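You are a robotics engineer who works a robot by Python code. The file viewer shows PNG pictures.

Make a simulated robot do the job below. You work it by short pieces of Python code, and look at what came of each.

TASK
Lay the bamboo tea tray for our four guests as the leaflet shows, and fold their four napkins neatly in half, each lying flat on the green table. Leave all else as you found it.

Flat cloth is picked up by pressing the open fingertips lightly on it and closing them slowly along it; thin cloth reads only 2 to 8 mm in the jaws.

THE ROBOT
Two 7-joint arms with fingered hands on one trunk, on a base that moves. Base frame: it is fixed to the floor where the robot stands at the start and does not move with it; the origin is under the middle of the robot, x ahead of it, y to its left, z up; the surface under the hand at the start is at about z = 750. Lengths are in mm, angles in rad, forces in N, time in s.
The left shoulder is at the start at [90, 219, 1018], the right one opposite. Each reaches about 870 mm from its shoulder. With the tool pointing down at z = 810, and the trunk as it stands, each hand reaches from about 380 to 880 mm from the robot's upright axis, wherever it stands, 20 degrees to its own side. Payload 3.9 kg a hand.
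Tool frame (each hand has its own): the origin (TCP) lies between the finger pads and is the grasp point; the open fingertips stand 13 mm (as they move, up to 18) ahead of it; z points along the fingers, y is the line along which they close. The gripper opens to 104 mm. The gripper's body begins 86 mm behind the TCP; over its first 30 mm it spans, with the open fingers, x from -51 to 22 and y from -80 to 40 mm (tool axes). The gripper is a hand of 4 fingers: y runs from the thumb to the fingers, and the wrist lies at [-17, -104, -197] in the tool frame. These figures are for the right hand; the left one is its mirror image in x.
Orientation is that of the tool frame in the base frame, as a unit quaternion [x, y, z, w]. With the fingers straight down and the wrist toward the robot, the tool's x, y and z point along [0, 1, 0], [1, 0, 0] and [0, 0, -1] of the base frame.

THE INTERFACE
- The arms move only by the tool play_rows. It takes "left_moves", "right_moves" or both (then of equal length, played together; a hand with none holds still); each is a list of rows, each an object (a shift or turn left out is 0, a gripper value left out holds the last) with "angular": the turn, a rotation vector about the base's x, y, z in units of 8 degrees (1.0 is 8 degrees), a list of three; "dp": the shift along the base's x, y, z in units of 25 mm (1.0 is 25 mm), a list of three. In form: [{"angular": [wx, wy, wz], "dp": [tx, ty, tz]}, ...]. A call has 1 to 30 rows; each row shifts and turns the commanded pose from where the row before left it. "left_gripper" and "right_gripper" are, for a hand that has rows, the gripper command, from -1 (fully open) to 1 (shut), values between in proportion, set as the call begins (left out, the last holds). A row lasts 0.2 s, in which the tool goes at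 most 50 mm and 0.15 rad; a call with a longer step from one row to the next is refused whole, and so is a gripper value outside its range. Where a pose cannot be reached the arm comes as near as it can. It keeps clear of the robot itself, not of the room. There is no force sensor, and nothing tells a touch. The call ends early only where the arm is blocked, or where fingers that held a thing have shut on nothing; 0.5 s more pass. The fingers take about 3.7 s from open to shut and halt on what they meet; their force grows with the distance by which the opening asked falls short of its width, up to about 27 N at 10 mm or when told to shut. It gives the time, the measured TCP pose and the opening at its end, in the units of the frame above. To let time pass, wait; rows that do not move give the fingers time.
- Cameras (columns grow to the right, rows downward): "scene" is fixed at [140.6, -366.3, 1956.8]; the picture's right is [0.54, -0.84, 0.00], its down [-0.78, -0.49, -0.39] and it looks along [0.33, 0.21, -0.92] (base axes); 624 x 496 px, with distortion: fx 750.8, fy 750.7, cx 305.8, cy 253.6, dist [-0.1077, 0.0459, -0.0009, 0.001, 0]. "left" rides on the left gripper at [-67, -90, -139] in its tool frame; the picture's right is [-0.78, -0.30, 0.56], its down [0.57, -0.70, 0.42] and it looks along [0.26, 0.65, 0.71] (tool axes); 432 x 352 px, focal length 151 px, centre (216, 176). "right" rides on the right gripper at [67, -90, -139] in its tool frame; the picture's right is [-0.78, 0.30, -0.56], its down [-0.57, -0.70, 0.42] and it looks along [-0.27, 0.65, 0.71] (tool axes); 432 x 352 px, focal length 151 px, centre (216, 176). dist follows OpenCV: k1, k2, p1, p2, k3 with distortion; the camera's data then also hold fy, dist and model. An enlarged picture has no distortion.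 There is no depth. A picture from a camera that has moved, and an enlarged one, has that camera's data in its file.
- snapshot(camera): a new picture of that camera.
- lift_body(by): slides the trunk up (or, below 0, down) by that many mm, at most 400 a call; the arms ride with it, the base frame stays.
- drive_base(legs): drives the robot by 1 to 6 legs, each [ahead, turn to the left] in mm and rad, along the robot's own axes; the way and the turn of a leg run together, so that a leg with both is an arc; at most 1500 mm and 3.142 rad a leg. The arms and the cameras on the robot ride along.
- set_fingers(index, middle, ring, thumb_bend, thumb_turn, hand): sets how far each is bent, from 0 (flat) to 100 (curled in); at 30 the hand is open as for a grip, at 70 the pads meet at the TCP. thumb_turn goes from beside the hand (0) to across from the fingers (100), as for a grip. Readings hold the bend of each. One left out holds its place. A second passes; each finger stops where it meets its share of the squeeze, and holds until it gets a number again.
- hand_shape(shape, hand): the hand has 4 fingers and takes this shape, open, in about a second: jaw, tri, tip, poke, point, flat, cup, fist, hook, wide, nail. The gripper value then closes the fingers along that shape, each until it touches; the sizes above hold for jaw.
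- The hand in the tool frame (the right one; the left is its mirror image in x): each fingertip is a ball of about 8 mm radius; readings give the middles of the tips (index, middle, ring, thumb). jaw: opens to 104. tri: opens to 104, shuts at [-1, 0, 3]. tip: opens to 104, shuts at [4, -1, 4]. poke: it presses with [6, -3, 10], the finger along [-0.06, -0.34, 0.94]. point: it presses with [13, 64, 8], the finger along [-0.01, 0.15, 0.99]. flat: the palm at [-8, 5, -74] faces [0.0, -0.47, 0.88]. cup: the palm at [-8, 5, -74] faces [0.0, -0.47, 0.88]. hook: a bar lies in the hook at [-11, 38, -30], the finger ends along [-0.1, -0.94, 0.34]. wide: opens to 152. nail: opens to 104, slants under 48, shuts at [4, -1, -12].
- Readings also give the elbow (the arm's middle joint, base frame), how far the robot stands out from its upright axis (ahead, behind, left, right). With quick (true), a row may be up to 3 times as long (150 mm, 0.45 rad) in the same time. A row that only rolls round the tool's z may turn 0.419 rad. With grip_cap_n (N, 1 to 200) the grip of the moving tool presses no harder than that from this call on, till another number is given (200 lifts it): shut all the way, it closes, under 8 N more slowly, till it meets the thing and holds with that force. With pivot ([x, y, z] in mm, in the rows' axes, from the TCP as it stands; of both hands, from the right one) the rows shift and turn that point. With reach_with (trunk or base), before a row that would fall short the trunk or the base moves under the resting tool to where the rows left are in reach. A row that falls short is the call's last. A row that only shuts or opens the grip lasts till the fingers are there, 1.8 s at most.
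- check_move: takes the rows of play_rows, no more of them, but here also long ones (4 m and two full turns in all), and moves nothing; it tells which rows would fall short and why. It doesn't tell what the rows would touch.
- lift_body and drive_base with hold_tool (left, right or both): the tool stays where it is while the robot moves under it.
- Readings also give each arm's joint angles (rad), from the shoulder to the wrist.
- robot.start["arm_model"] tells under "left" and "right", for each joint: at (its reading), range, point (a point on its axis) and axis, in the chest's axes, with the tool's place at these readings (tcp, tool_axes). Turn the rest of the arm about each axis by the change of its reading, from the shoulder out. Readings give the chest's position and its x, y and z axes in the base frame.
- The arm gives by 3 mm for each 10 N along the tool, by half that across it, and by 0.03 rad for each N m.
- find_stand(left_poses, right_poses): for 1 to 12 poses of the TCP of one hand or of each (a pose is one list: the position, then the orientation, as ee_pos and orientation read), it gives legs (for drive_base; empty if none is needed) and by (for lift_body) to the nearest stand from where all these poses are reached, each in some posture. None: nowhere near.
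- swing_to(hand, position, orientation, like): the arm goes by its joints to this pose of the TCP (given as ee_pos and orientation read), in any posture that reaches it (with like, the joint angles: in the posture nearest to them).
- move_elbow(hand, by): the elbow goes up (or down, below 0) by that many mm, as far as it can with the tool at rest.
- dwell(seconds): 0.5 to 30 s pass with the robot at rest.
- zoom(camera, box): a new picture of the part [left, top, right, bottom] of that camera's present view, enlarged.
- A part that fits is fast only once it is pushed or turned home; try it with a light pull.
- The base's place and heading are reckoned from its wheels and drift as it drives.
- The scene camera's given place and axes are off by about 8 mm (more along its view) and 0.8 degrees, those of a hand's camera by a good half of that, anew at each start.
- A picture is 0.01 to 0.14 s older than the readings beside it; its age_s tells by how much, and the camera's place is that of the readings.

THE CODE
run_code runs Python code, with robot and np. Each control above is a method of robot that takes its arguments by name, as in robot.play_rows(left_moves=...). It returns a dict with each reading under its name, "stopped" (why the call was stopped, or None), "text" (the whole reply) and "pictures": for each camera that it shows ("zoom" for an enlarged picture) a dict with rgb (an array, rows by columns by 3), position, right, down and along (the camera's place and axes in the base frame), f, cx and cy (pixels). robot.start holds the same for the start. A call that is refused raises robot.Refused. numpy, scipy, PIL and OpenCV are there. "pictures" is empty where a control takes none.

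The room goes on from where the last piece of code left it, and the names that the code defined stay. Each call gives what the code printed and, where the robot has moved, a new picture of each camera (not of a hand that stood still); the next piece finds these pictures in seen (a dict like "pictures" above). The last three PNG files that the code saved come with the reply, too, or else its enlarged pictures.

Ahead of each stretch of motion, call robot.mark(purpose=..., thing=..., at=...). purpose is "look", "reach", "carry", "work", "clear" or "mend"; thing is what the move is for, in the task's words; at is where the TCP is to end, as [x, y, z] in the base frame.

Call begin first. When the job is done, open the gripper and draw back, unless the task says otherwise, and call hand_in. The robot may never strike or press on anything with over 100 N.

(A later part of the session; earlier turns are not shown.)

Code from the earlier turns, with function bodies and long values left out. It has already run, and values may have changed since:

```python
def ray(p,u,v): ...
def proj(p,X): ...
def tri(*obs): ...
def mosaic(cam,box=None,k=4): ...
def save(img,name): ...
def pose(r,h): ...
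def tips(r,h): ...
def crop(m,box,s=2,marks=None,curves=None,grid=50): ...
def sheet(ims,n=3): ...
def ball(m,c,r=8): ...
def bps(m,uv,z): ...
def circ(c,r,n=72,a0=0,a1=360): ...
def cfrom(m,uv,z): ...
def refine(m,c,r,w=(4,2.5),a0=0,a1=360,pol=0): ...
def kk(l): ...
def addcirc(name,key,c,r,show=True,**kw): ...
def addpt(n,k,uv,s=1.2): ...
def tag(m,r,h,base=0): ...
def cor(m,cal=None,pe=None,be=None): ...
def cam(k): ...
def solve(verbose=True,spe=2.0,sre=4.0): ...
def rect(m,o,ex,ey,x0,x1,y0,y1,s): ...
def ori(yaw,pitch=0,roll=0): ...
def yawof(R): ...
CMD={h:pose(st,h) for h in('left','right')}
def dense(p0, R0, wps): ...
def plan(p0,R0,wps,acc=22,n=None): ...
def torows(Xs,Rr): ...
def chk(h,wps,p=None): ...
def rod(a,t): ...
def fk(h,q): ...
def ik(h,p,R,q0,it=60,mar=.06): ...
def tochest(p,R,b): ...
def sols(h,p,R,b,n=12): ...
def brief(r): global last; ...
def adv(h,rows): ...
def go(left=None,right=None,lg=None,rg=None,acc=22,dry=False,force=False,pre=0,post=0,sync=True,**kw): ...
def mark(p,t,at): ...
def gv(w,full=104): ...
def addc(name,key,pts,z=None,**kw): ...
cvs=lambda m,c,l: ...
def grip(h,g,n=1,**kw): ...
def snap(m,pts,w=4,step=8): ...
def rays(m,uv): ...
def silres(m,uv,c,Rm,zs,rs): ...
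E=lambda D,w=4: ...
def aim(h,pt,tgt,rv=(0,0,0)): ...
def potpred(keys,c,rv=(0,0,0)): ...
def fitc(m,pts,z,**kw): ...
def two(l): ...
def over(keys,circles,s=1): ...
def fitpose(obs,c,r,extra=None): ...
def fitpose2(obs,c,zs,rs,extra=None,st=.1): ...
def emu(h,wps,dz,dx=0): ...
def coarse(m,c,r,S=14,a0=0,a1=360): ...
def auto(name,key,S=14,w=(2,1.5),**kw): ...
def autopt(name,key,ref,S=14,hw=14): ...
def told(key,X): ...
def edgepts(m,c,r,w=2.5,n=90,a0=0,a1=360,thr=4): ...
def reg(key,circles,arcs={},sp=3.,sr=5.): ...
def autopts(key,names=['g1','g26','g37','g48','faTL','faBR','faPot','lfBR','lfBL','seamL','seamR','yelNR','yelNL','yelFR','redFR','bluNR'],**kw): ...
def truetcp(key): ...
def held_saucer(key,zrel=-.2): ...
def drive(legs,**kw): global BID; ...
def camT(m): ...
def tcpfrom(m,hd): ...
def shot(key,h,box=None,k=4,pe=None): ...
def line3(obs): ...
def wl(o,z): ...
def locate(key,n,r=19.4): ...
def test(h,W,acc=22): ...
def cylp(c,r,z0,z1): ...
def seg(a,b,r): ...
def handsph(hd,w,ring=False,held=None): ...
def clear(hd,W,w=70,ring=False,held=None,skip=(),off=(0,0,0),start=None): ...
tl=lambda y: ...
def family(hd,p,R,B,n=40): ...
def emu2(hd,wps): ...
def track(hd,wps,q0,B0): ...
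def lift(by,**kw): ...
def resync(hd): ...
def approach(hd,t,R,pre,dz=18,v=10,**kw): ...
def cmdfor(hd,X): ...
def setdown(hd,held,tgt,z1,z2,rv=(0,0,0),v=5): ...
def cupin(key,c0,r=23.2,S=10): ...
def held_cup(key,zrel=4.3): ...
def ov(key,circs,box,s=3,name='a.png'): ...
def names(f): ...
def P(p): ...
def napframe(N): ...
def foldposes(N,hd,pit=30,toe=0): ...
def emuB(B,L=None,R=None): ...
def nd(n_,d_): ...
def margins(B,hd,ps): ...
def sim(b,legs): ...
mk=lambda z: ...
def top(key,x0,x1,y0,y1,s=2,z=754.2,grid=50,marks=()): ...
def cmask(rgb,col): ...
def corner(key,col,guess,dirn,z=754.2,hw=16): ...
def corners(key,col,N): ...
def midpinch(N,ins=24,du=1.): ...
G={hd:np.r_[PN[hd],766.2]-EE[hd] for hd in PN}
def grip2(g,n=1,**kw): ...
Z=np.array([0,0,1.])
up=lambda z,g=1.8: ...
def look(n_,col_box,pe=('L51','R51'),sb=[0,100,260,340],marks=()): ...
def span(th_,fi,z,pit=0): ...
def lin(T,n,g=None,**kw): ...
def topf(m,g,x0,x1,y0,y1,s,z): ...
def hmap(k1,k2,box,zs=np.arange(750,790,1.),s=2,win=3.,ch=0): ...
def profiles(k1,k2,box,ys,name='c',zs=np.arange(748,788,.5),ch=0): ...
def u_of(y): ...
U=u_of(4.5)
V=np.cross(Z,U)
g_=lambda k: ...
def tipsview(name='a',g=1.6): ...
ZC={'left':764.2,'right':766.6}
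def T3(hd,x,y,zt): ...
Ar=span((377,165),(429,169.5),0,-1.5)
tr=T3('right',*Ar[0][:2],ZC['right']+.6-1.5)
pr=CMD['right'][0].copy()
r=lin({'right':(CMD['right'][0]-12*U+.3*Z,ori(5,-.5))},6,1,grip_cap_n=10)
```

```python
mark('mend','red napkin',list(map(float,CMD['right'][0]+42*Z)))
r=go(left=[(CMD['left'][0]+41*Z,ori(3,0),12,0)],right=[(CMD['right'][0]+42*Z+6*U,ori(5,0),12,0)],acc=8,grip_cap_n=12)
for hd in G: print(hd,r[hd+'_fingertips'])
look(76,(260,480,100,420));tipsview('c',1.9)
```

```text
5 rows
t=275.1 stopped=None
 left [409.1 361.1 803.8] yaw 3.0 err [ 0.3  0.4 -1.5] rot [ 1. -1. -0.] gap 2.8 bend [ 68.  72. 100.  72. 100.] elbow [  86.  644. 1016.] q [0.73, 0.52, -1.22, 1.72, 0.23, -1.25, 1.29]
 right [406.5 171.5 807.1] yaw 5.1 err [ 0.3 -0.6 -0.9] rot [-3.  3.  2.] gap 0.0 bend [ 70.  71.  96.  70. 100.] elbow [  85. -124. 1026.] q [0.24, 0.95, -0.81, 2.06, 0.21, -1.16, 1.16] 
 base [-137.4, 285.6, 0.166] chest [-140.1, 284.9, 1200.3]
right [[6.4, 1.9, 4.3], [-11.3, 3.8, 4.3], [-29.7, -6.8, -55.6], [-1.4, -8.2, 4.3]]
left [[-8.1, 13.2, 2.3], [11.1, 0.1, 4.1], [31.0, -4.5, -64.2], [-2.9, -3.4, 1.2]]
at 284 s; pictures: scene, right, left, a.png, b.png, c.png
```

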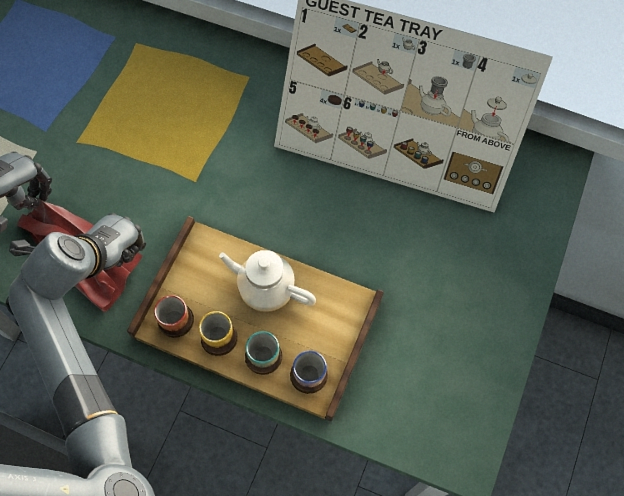

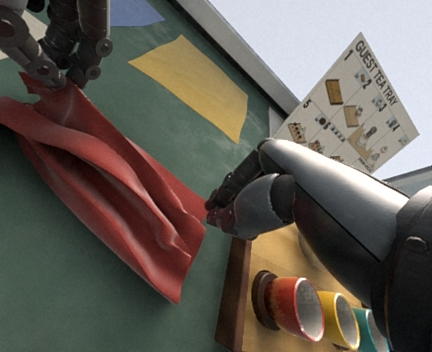

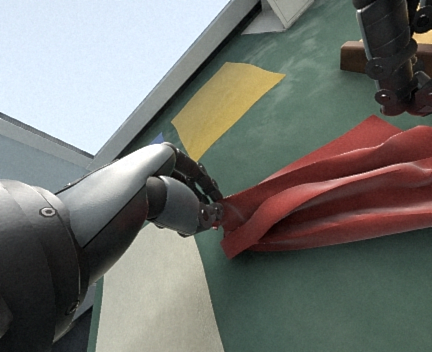

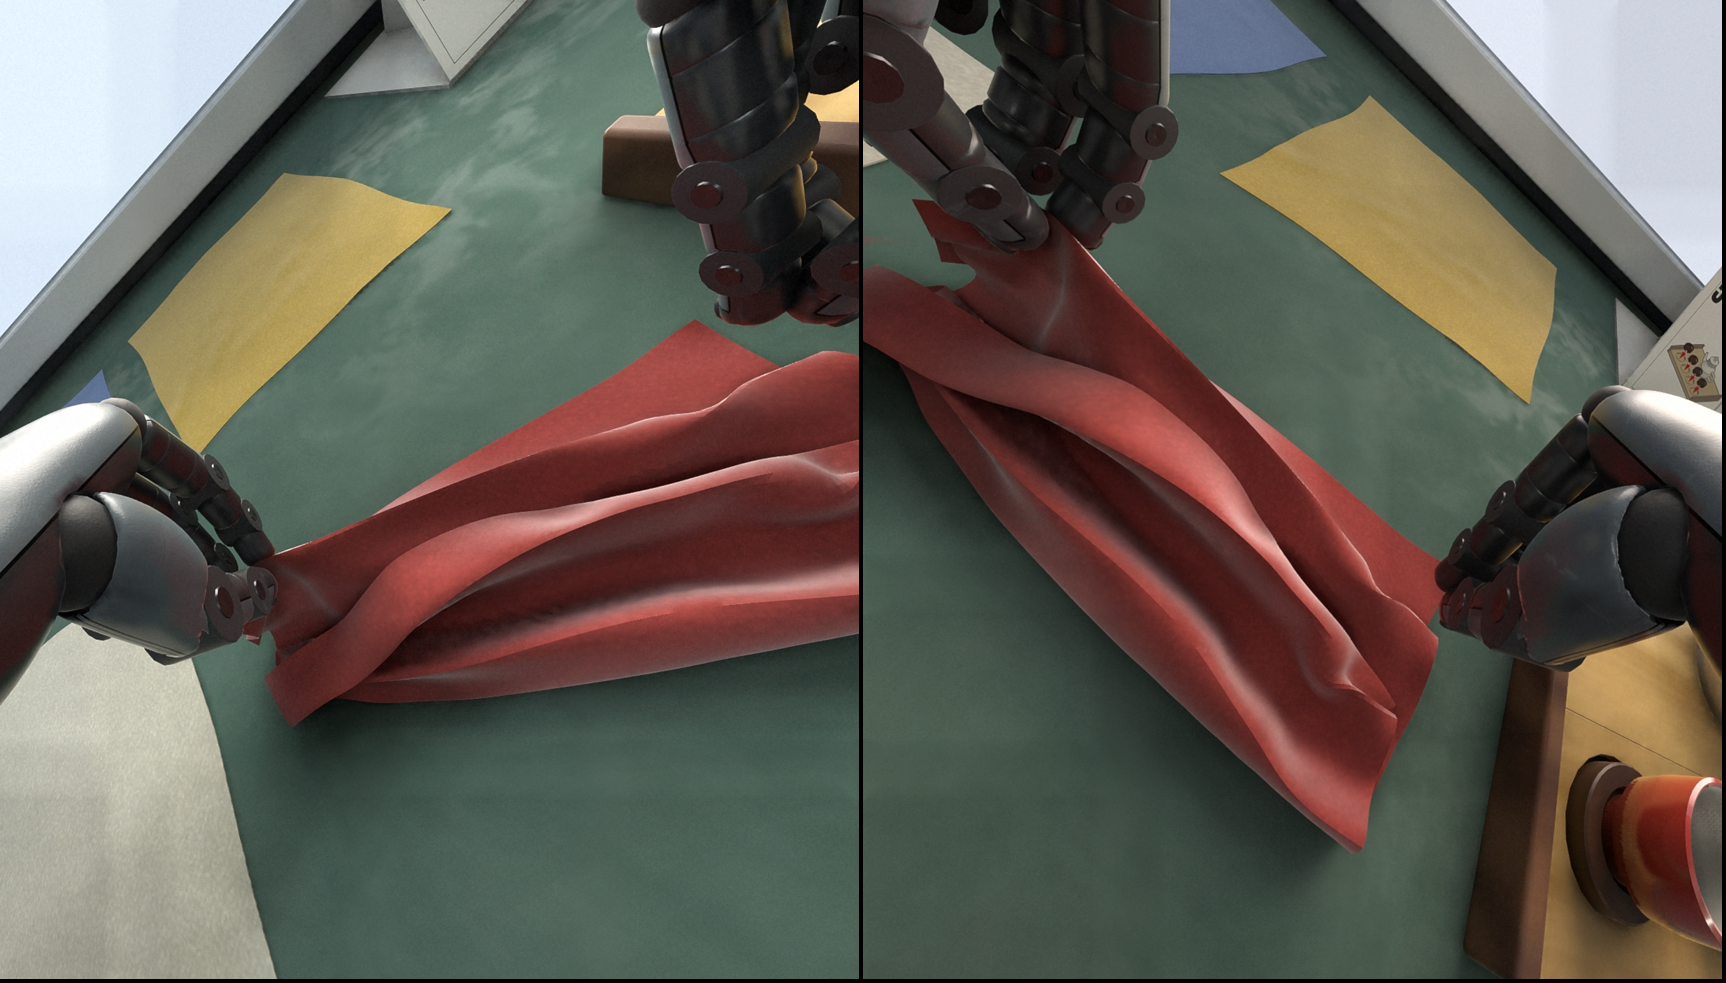

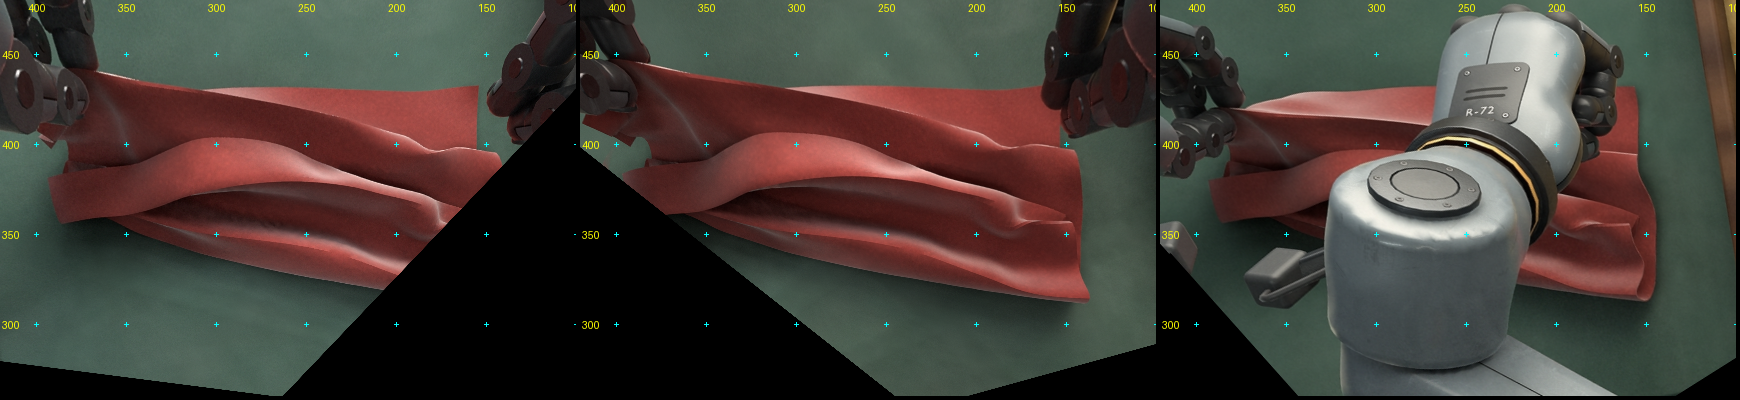

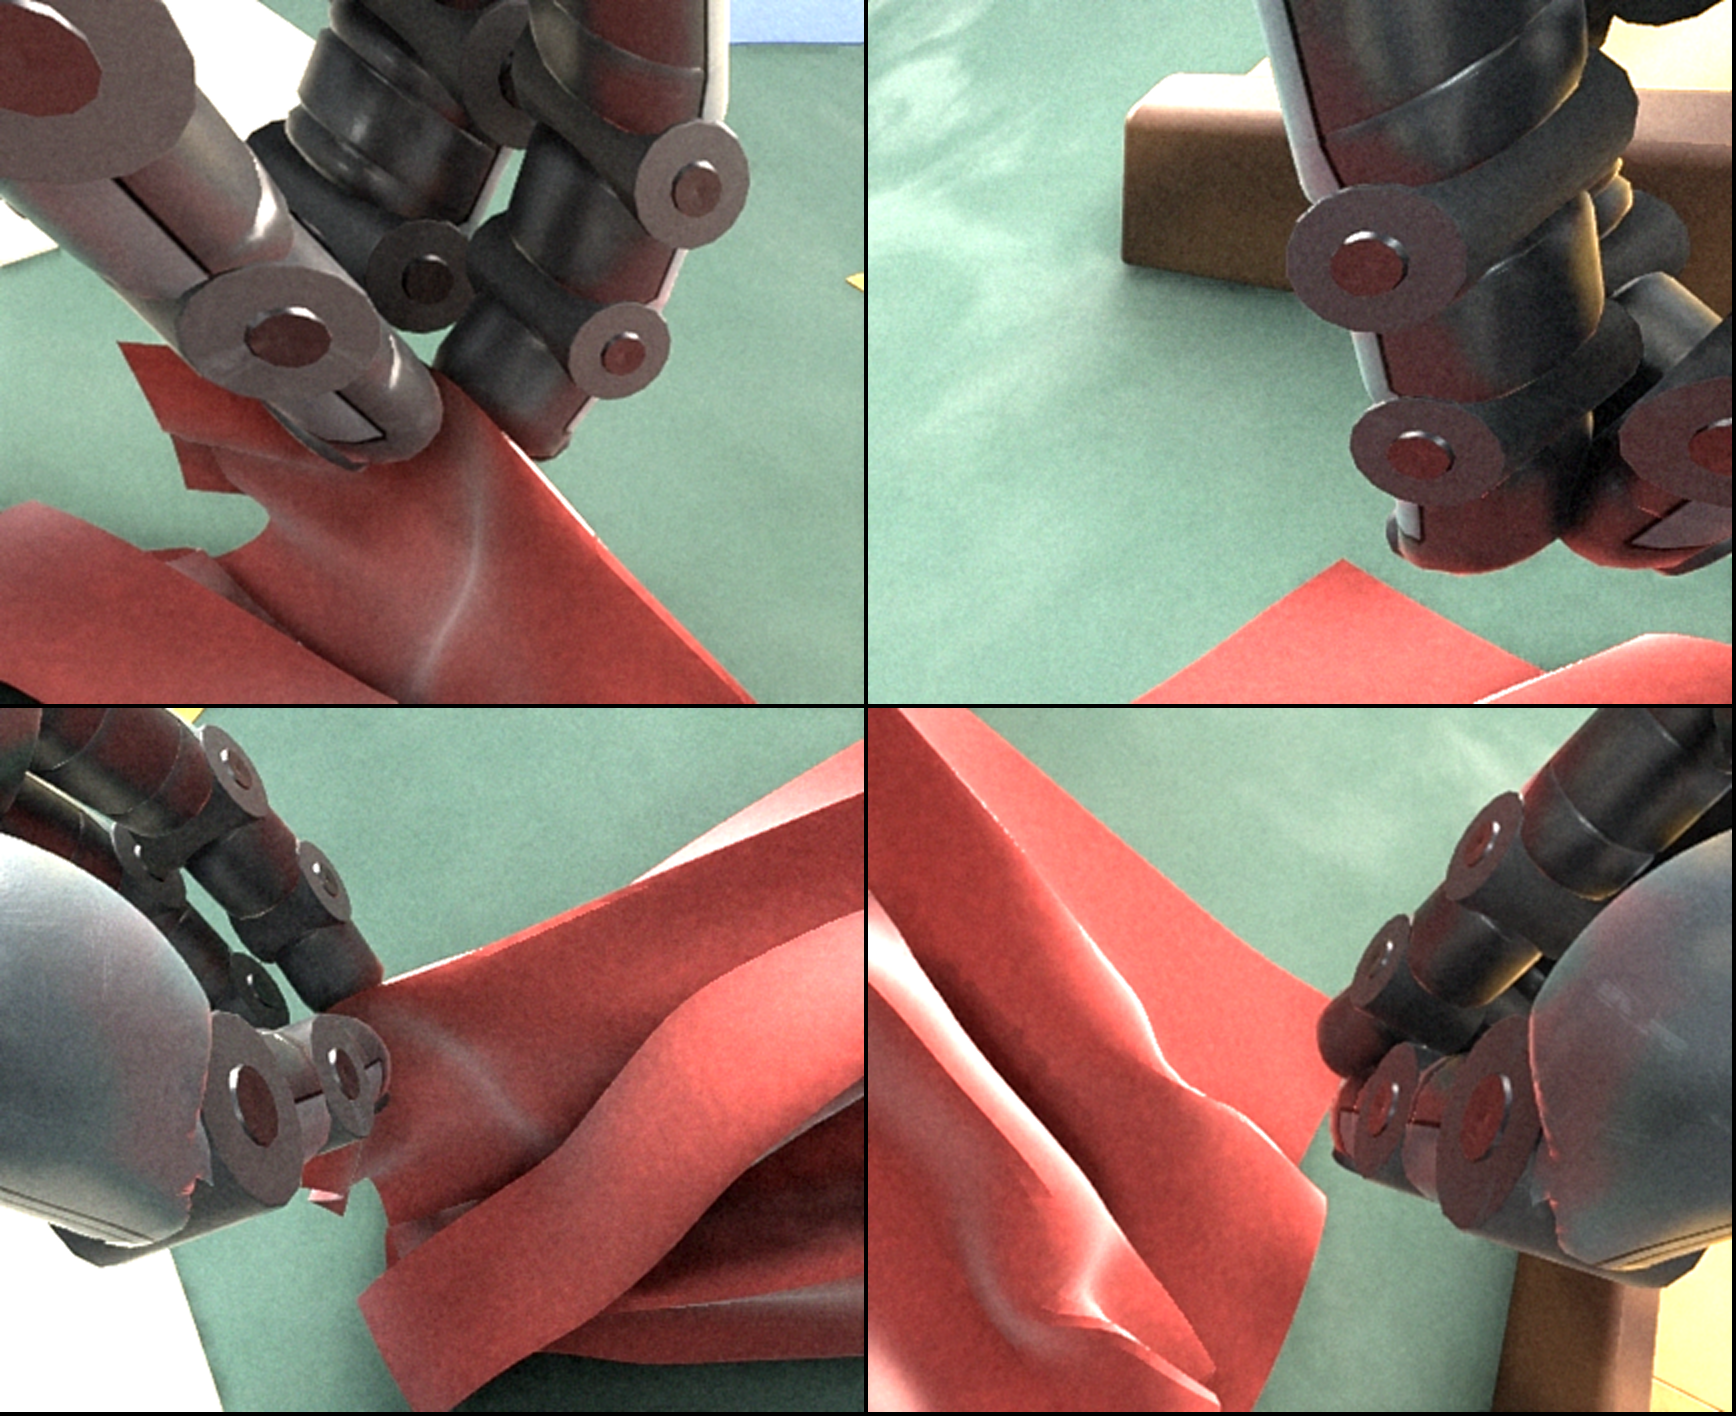

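```python
Ar=span((369,172),(422,175),0,1.0);tr=T3('right',*Ar[0][:2],ZC['right']-2.6);print(Ar[2])
mark('mend','red napkin',list(map(float,tr)))
r=go(right=[(tr+22*Z+2*U,Ar[1],5,6),(tr+7*Z,Ar[1],8,2),(tr,Ar[1],4,0)],rg=gv(37))
print(r['right_fingertips'],r['left_fingertips'])
tipsview('c',1.9)
```

```text
37.08483775994799
9 rows
t=286.0 stopped=None
 left [408.5 360.9 804.4] yaw 3.0 err [-0.3  0.2 -0.9] rot [ 2. -4. -0.] gap 2.8 bend [ 68.  72. 100.  72. 100.] elbow [  86.  644. 1016.] q [0.73, 0.51, -1.22, 1.72, 0.23, -1.25, 1.29]
 right [404.8 179.5 767.3] yaw 3.1 err [0.1 0.7 3.3] rot [-2.  2. -3.] gap 37.2 bend [ 56.  56.  95.  55. 100.] elbow [  78. -108. 1005.] q [0.22, 0.86, -0.86, 1.95, 0.09, -1.11, 1.22] 
 base [-137.4, 285.6, 0.166] chest [-141.7, 284.9, 1200.6]
[[9.0, 26.1, 4.1], [-11.2, 25.4, 4.2], [-30.3, -7.1, -53.9], [-1.3, -27.0, 2.3]] [[-8.1, 13.2, 2.3], [11.1, 0.1, 4.1], [31.0, -4.5, -64.2], [-2.9, -3.4, 1.2]]
at 286 s; pictures: scene, right, c.png
```

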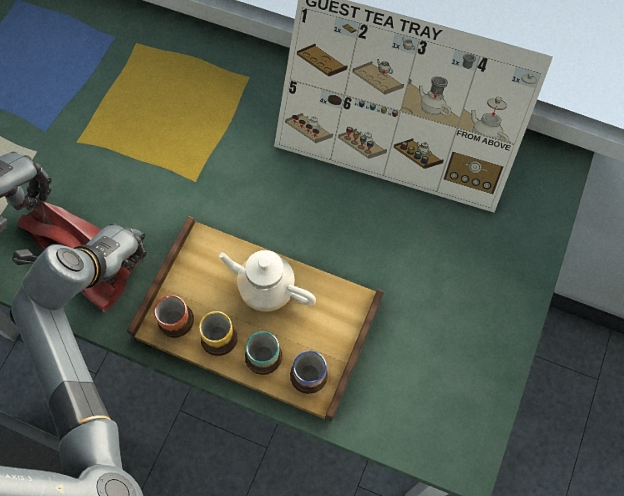

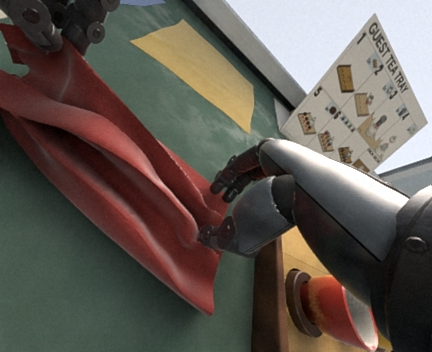

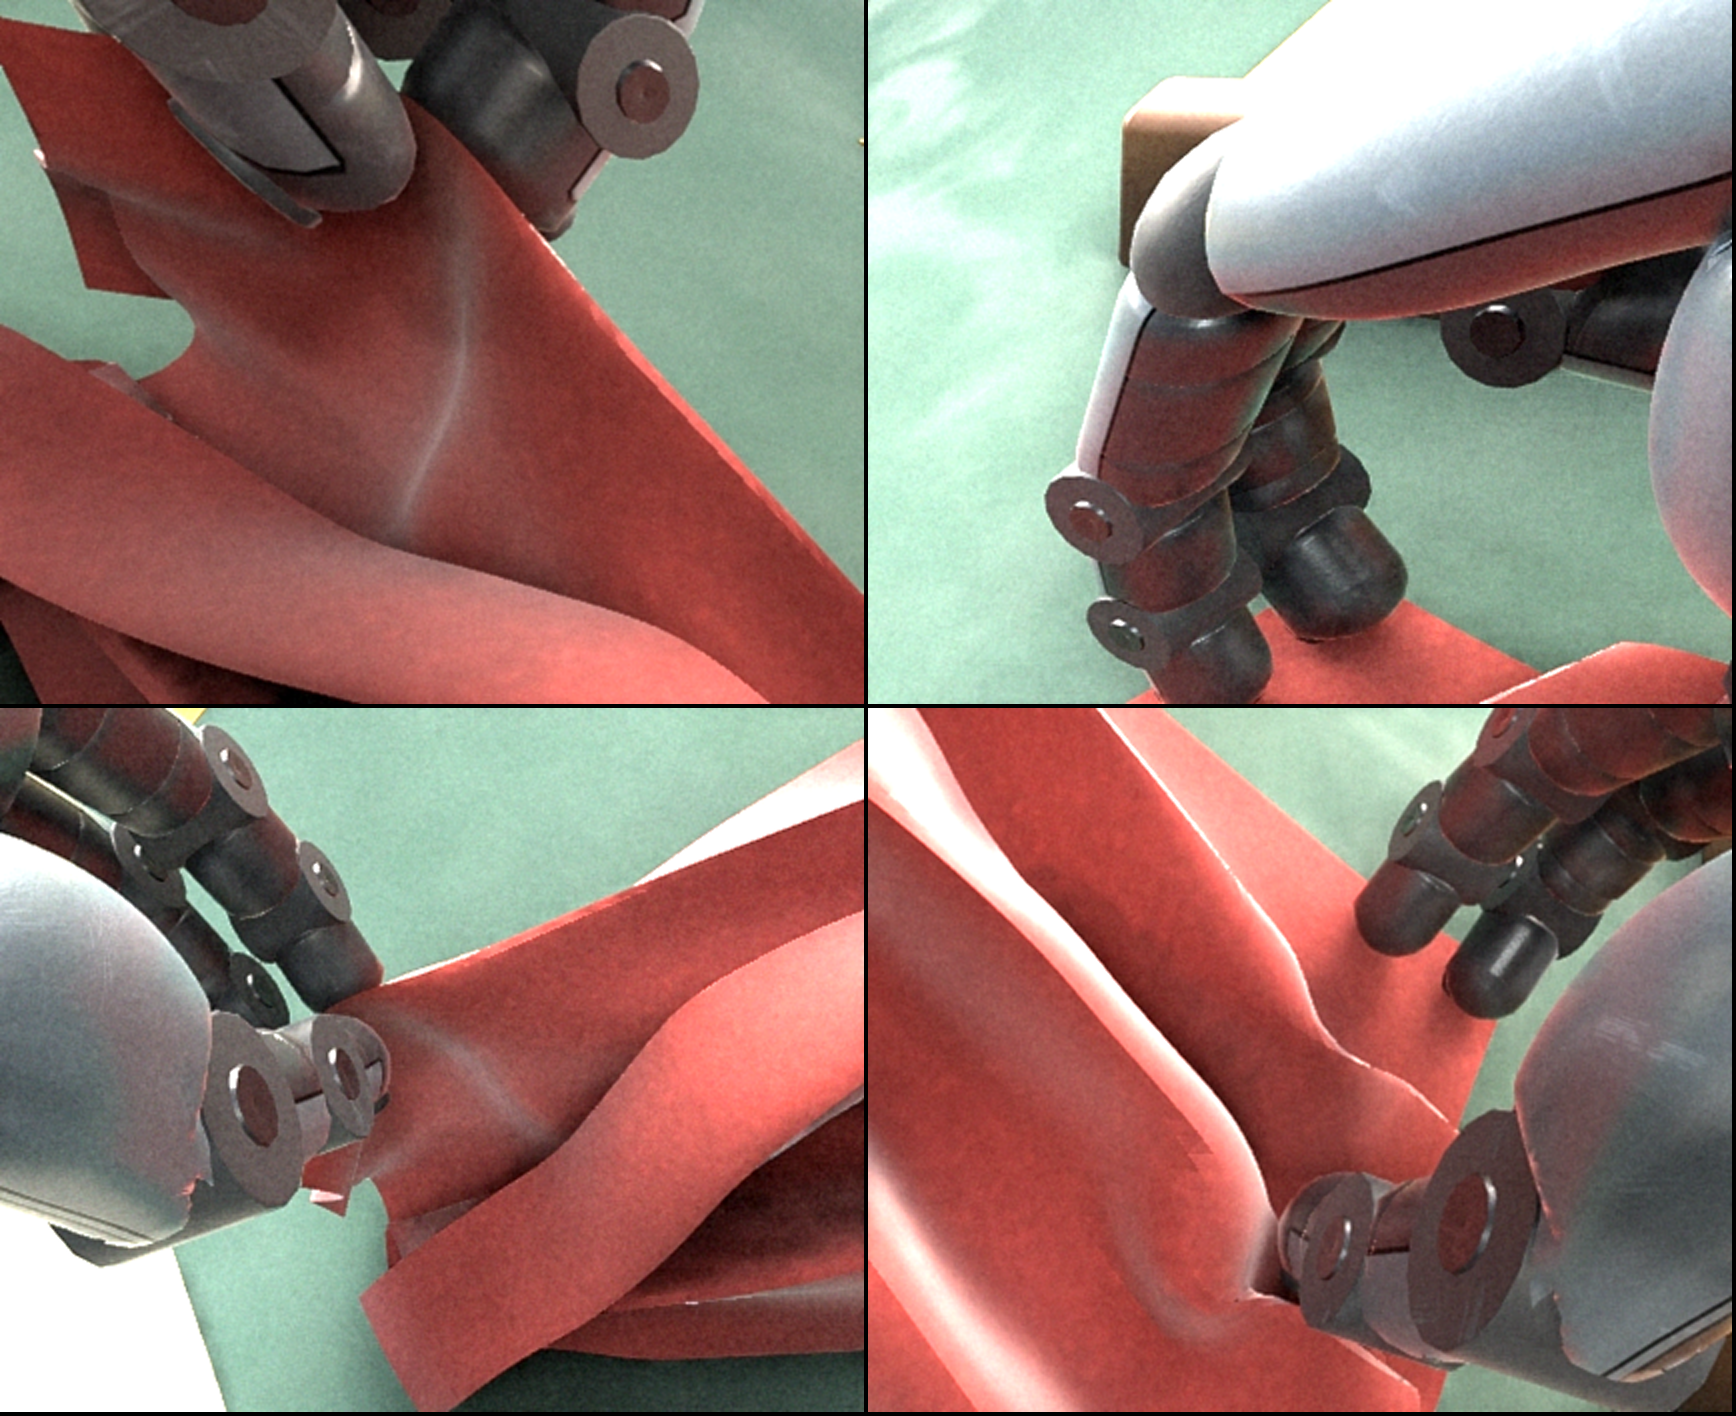

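```python
r=lin({'right':(CMD['right'][0]+12*U+.5*Z,None)},6,1,grip_cap_n=12)
tipsview('c',1.9)
```

```text
t=287.7 stopped=None
 left [408.6 360.8 804.3] yaw 3.0 err [-0.2  0.1 -1. ] rot [ 2. -4. -0.] gap 2.8 bend [ 68.  72. 100.  72. 100.] elbow [  86.  644. 1016.] q [0.73, 0.51, -1.22, 1.72, 0.23, -1.25, 1.29]
 right [415.8 180.2 767.2] yaw 3.1 err [-0.9  0.5  2.7] rot [-2.  7. -3.] gap 8.5 bend [ 71.  71.  95.  60. 100.] elbow [  85. -103. 1004.] q [0.24, 0.85, -0.85, 1.92, 0.11, -1.11, 1.21] 
 base [-137.4, 285.6, 0.166] chest [-141.5, 284.8, 1200.5]
right [[7.5, -1.8, 2.4], [-10.8, 3.3, 3.9], [-30.3, -7.1, -53.9], [-1.0, -31.4, 3.0]]
at 288 s; pictures: scene, right, c.png
```

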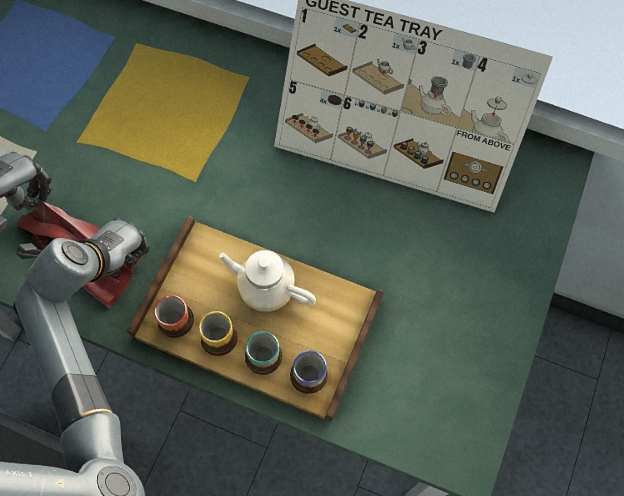

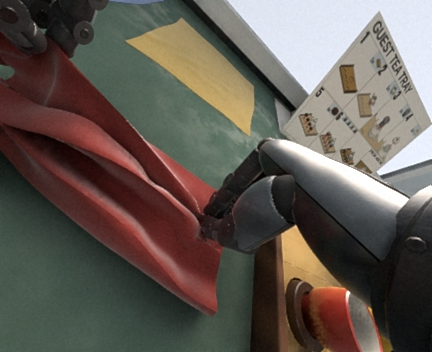

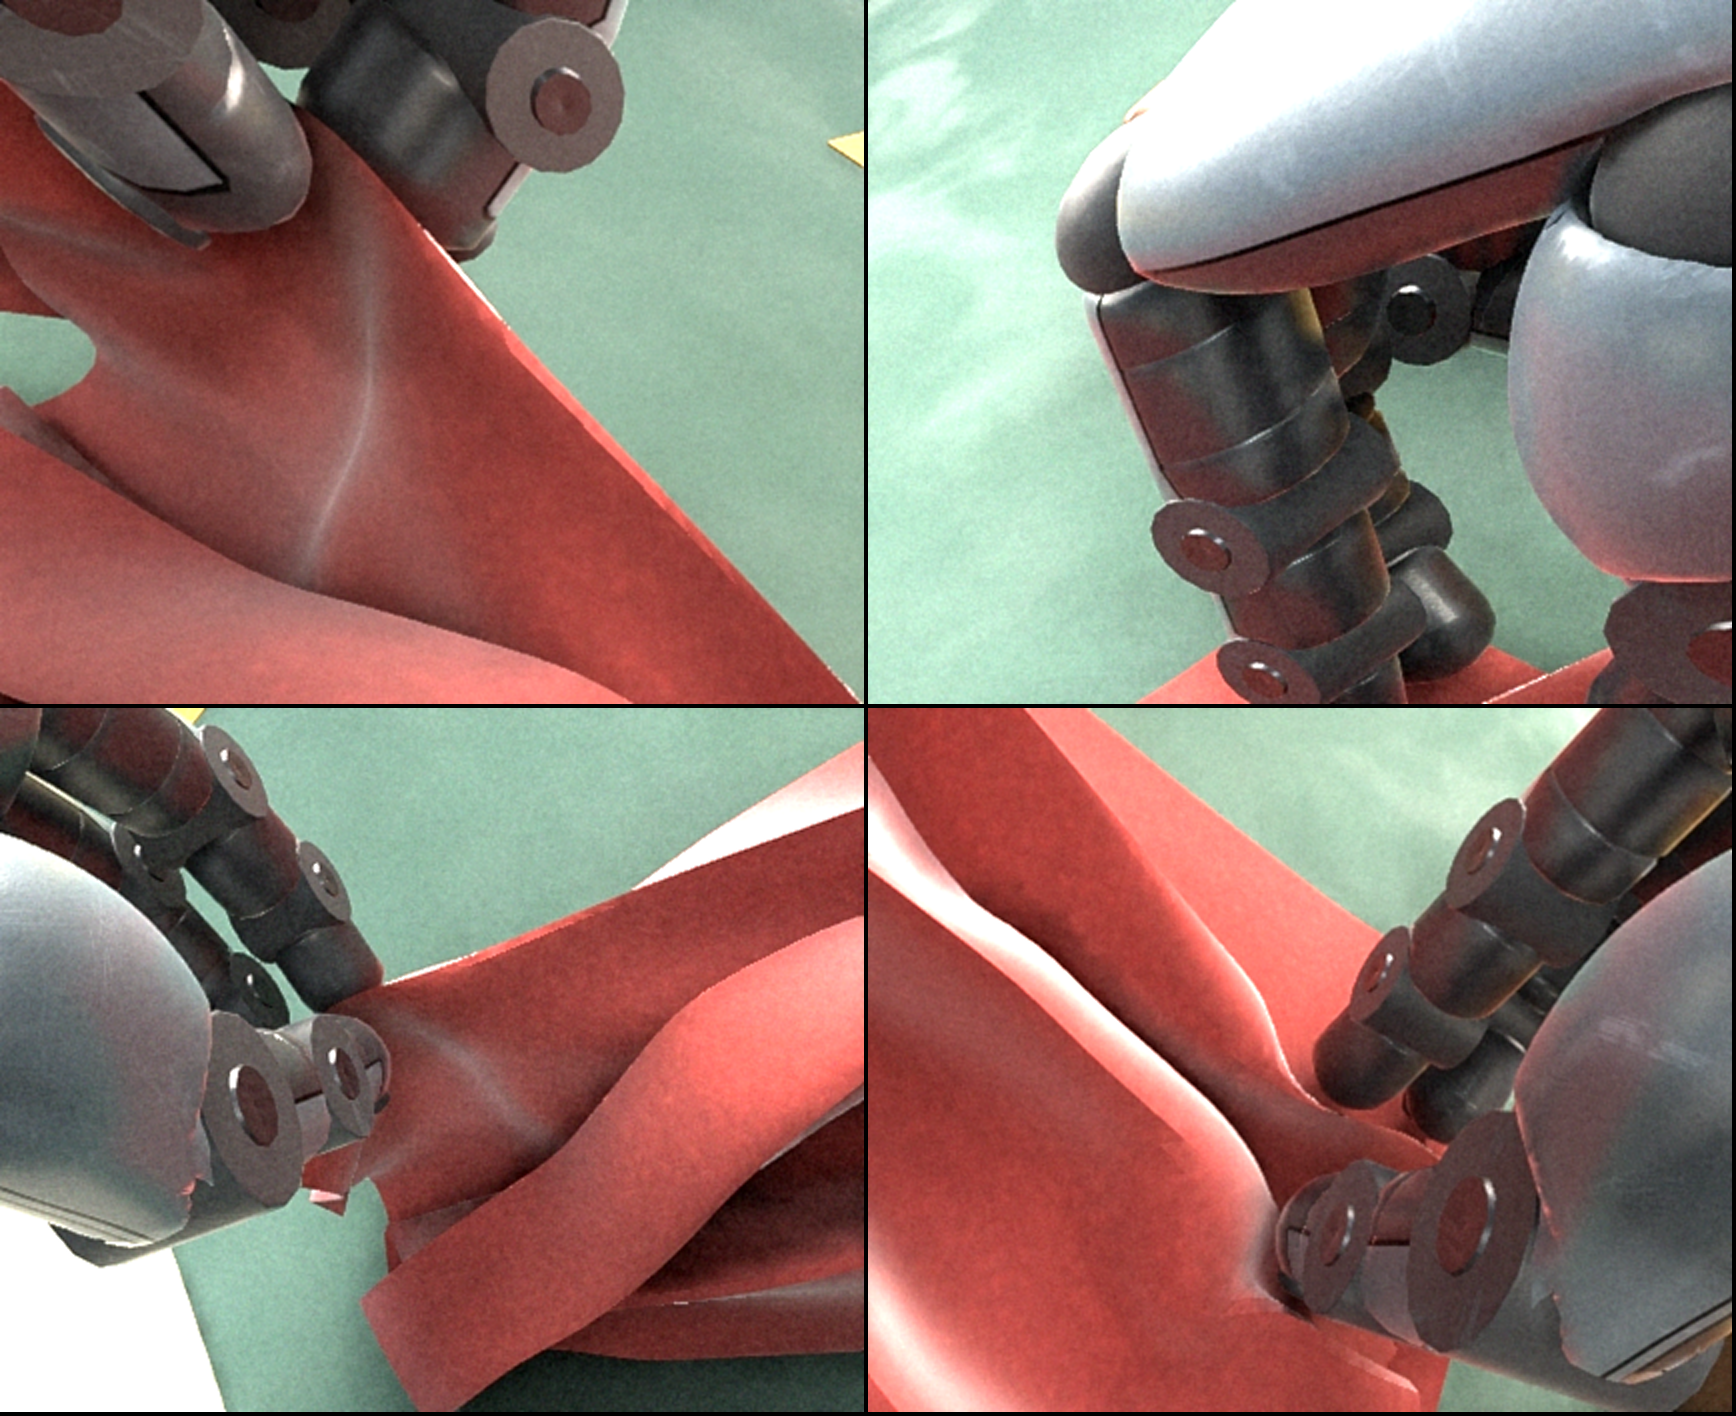

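```python
r=lin({'right':(CMD['right'][0]+9*U+1.3*Z,None)},3,1,grip_cap_n=20)
tipsview('c',1.9)
```

```text
t=289.6 stopped=None
 left [408.8 360.6 804.1] yaw 3.0 err [ 0.  -0.1 -1.2] rot [ 1. -1. -0.] gap 2.6 bend [ 68.  72. 100.  72. 100.] elbow [  86.  644. 1016.] q [0.73, 0.51, -1.22, 1.72, 0.23, -1.25, 1.29]
 right [424.7 181.2 766.7] yaw 3.1 err [-0.9  0.7  0.9] rot [-2.  5. -3.] gap 0.0 bend [ 72.  73. 100.  64. 100.] elbow [  90. -100. 1004.] q [0.26, 0.83, -0.85, 1.89, 0.12, -1.1, 1.2] 
 base [-137.4, 285.6, 0.166] chest [-141.2, 284.8, 1200.4]
right [[5.9, -2.3, 1.8], [-11.6, -3.8, 2.1], [-29.9, -5.4, -63.5], [-1.0, -15.4, 2.4]]
at 290 s; pictures: scene, right, c.png
```

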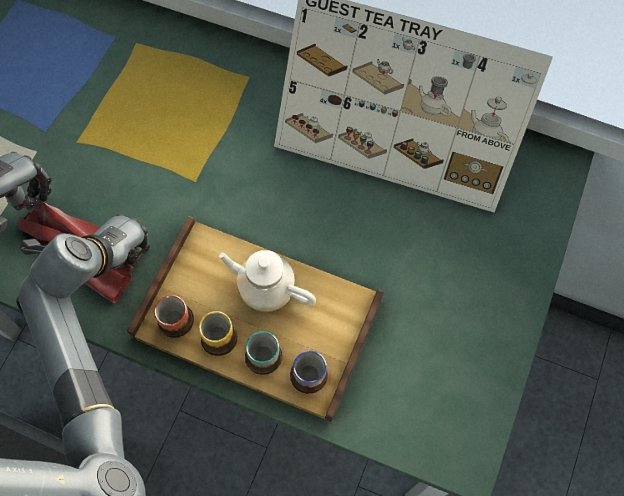

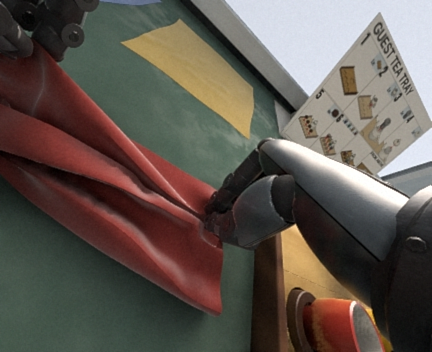

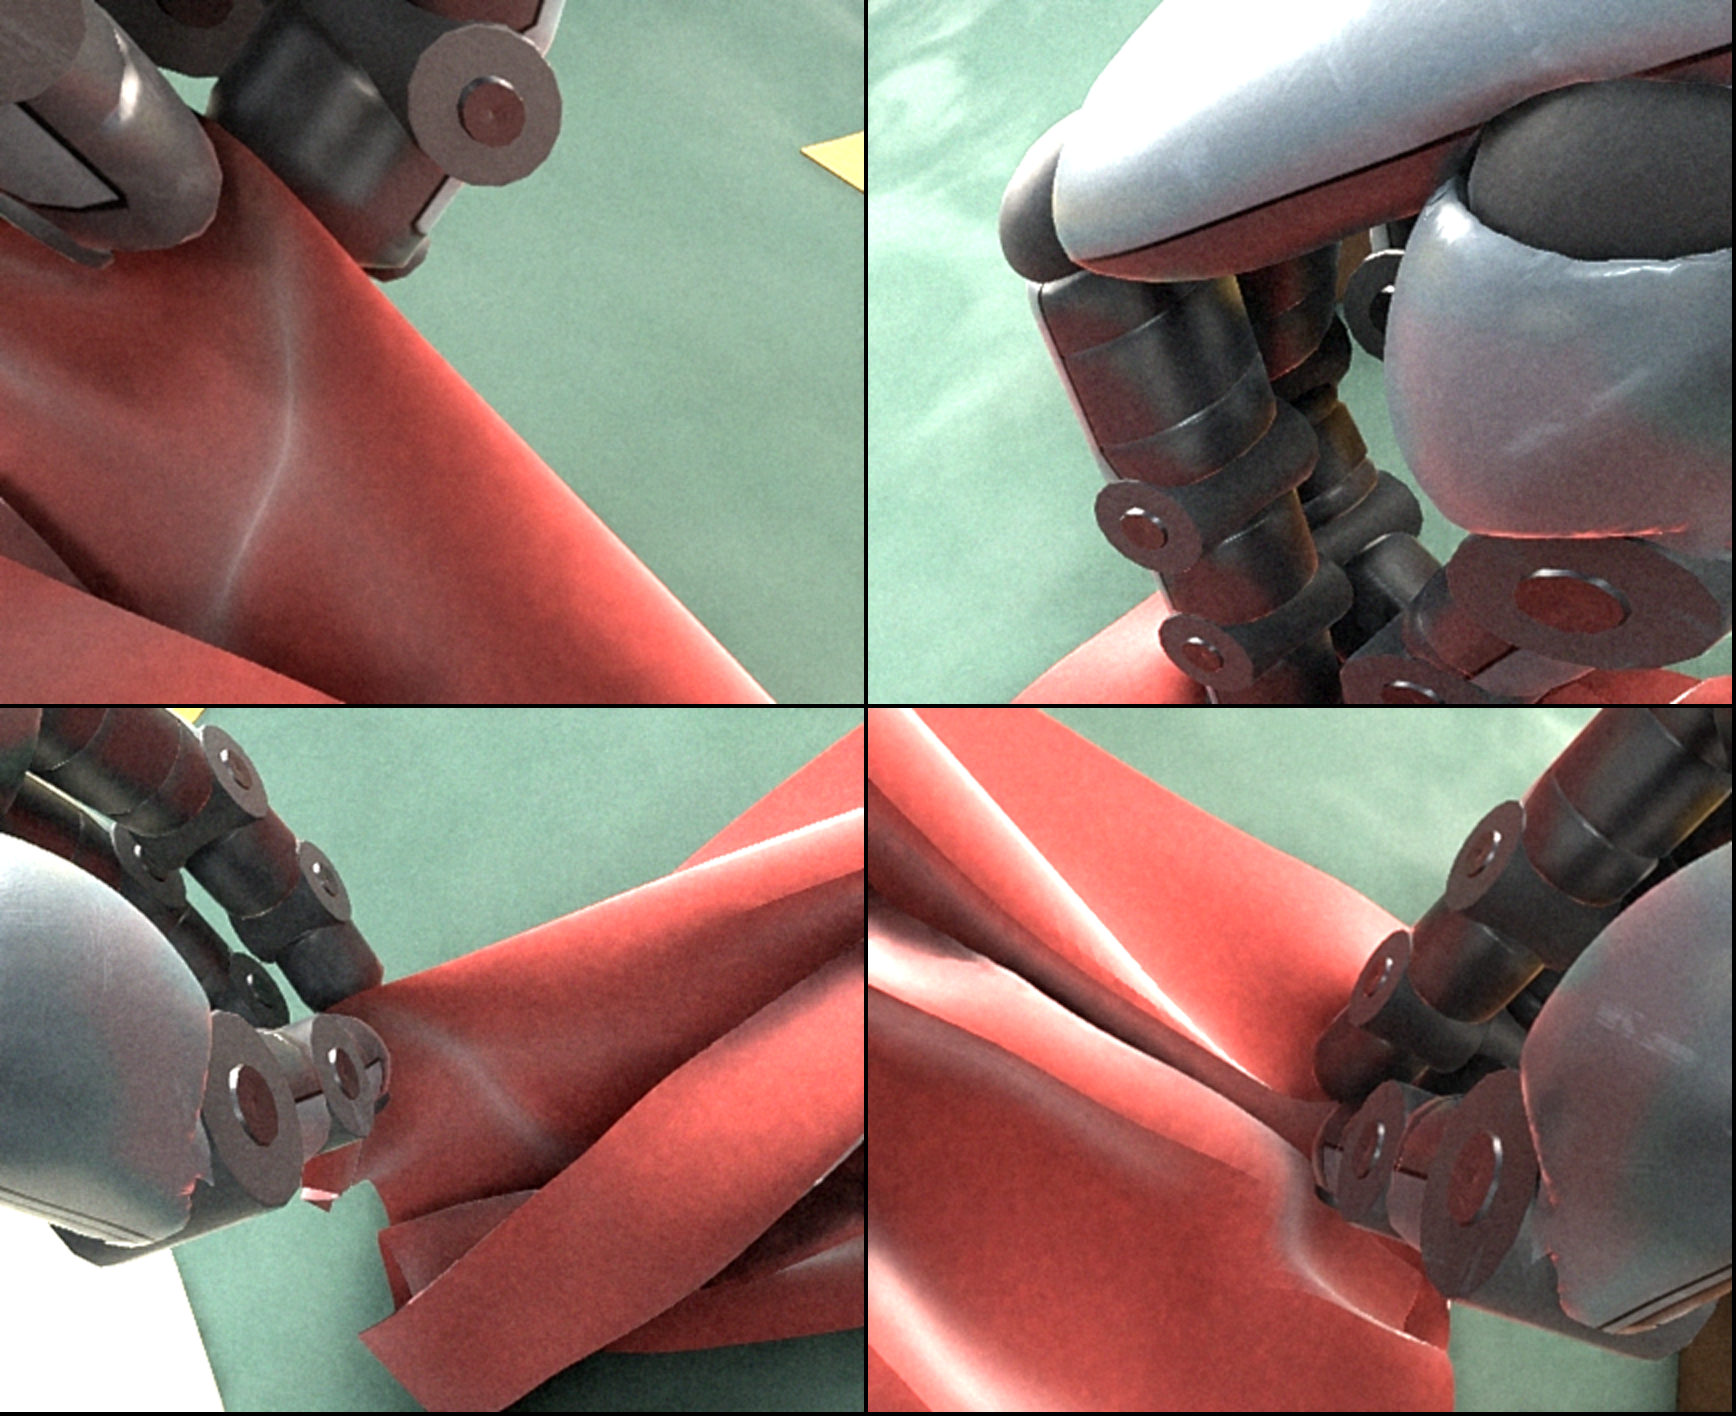

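```python
r=go(right=[(CMD['right'][0]+41*Z-4*V,ori(3,0),12,0)],acc=8,grip_cap_n=12)
for hd in G: print(hd,r[hd+'_fingertips'])
look(77,(260,480,100,420))
```

```text
5 rows
t=291.0 stopped=None
 left [409.1 360.9 803.7] yaw 3.0 err [ 0.3  0.2 -1.6] rot [ 1. -1. -0.] gap 2.6 bend [ 68.  72. 100.  72. 100.] elbow [  86.  644. 1017.] q [0.73, 0.51, -1.22, 1.72, 0.23, -1.25, 1.29]
 right [426.5 176.6 806.4] yaw 3.1 err [ 0.5  0.1 -0.4] rot [ 0. -3.  1.] gap 0.0 bend [ 72.  73. 100.  65. 100.] elbow [  97. -111. 1020.] q [0.29, 0.9, -0.81, 1.99, 0.21, -1.18, 1.17] 
 base [-137.4, 285.6, 0.166] chest [-140.2, 284.8, 1200.9]
right [[7.4, -1.7, 2.1], [-11.0, -3.3, 1.7], [-30.0, -4.5, -64.9], [-1.1, -13.6, 2.1]]
left [[-8.1, 13.2, 2.3], [11.1, 0.1, 4.1], [31.0, -4.5, -64.2], [-2.9, -3.4, 1.2]]
at 292 s; pictures: scene, right, a.png, b.png
```

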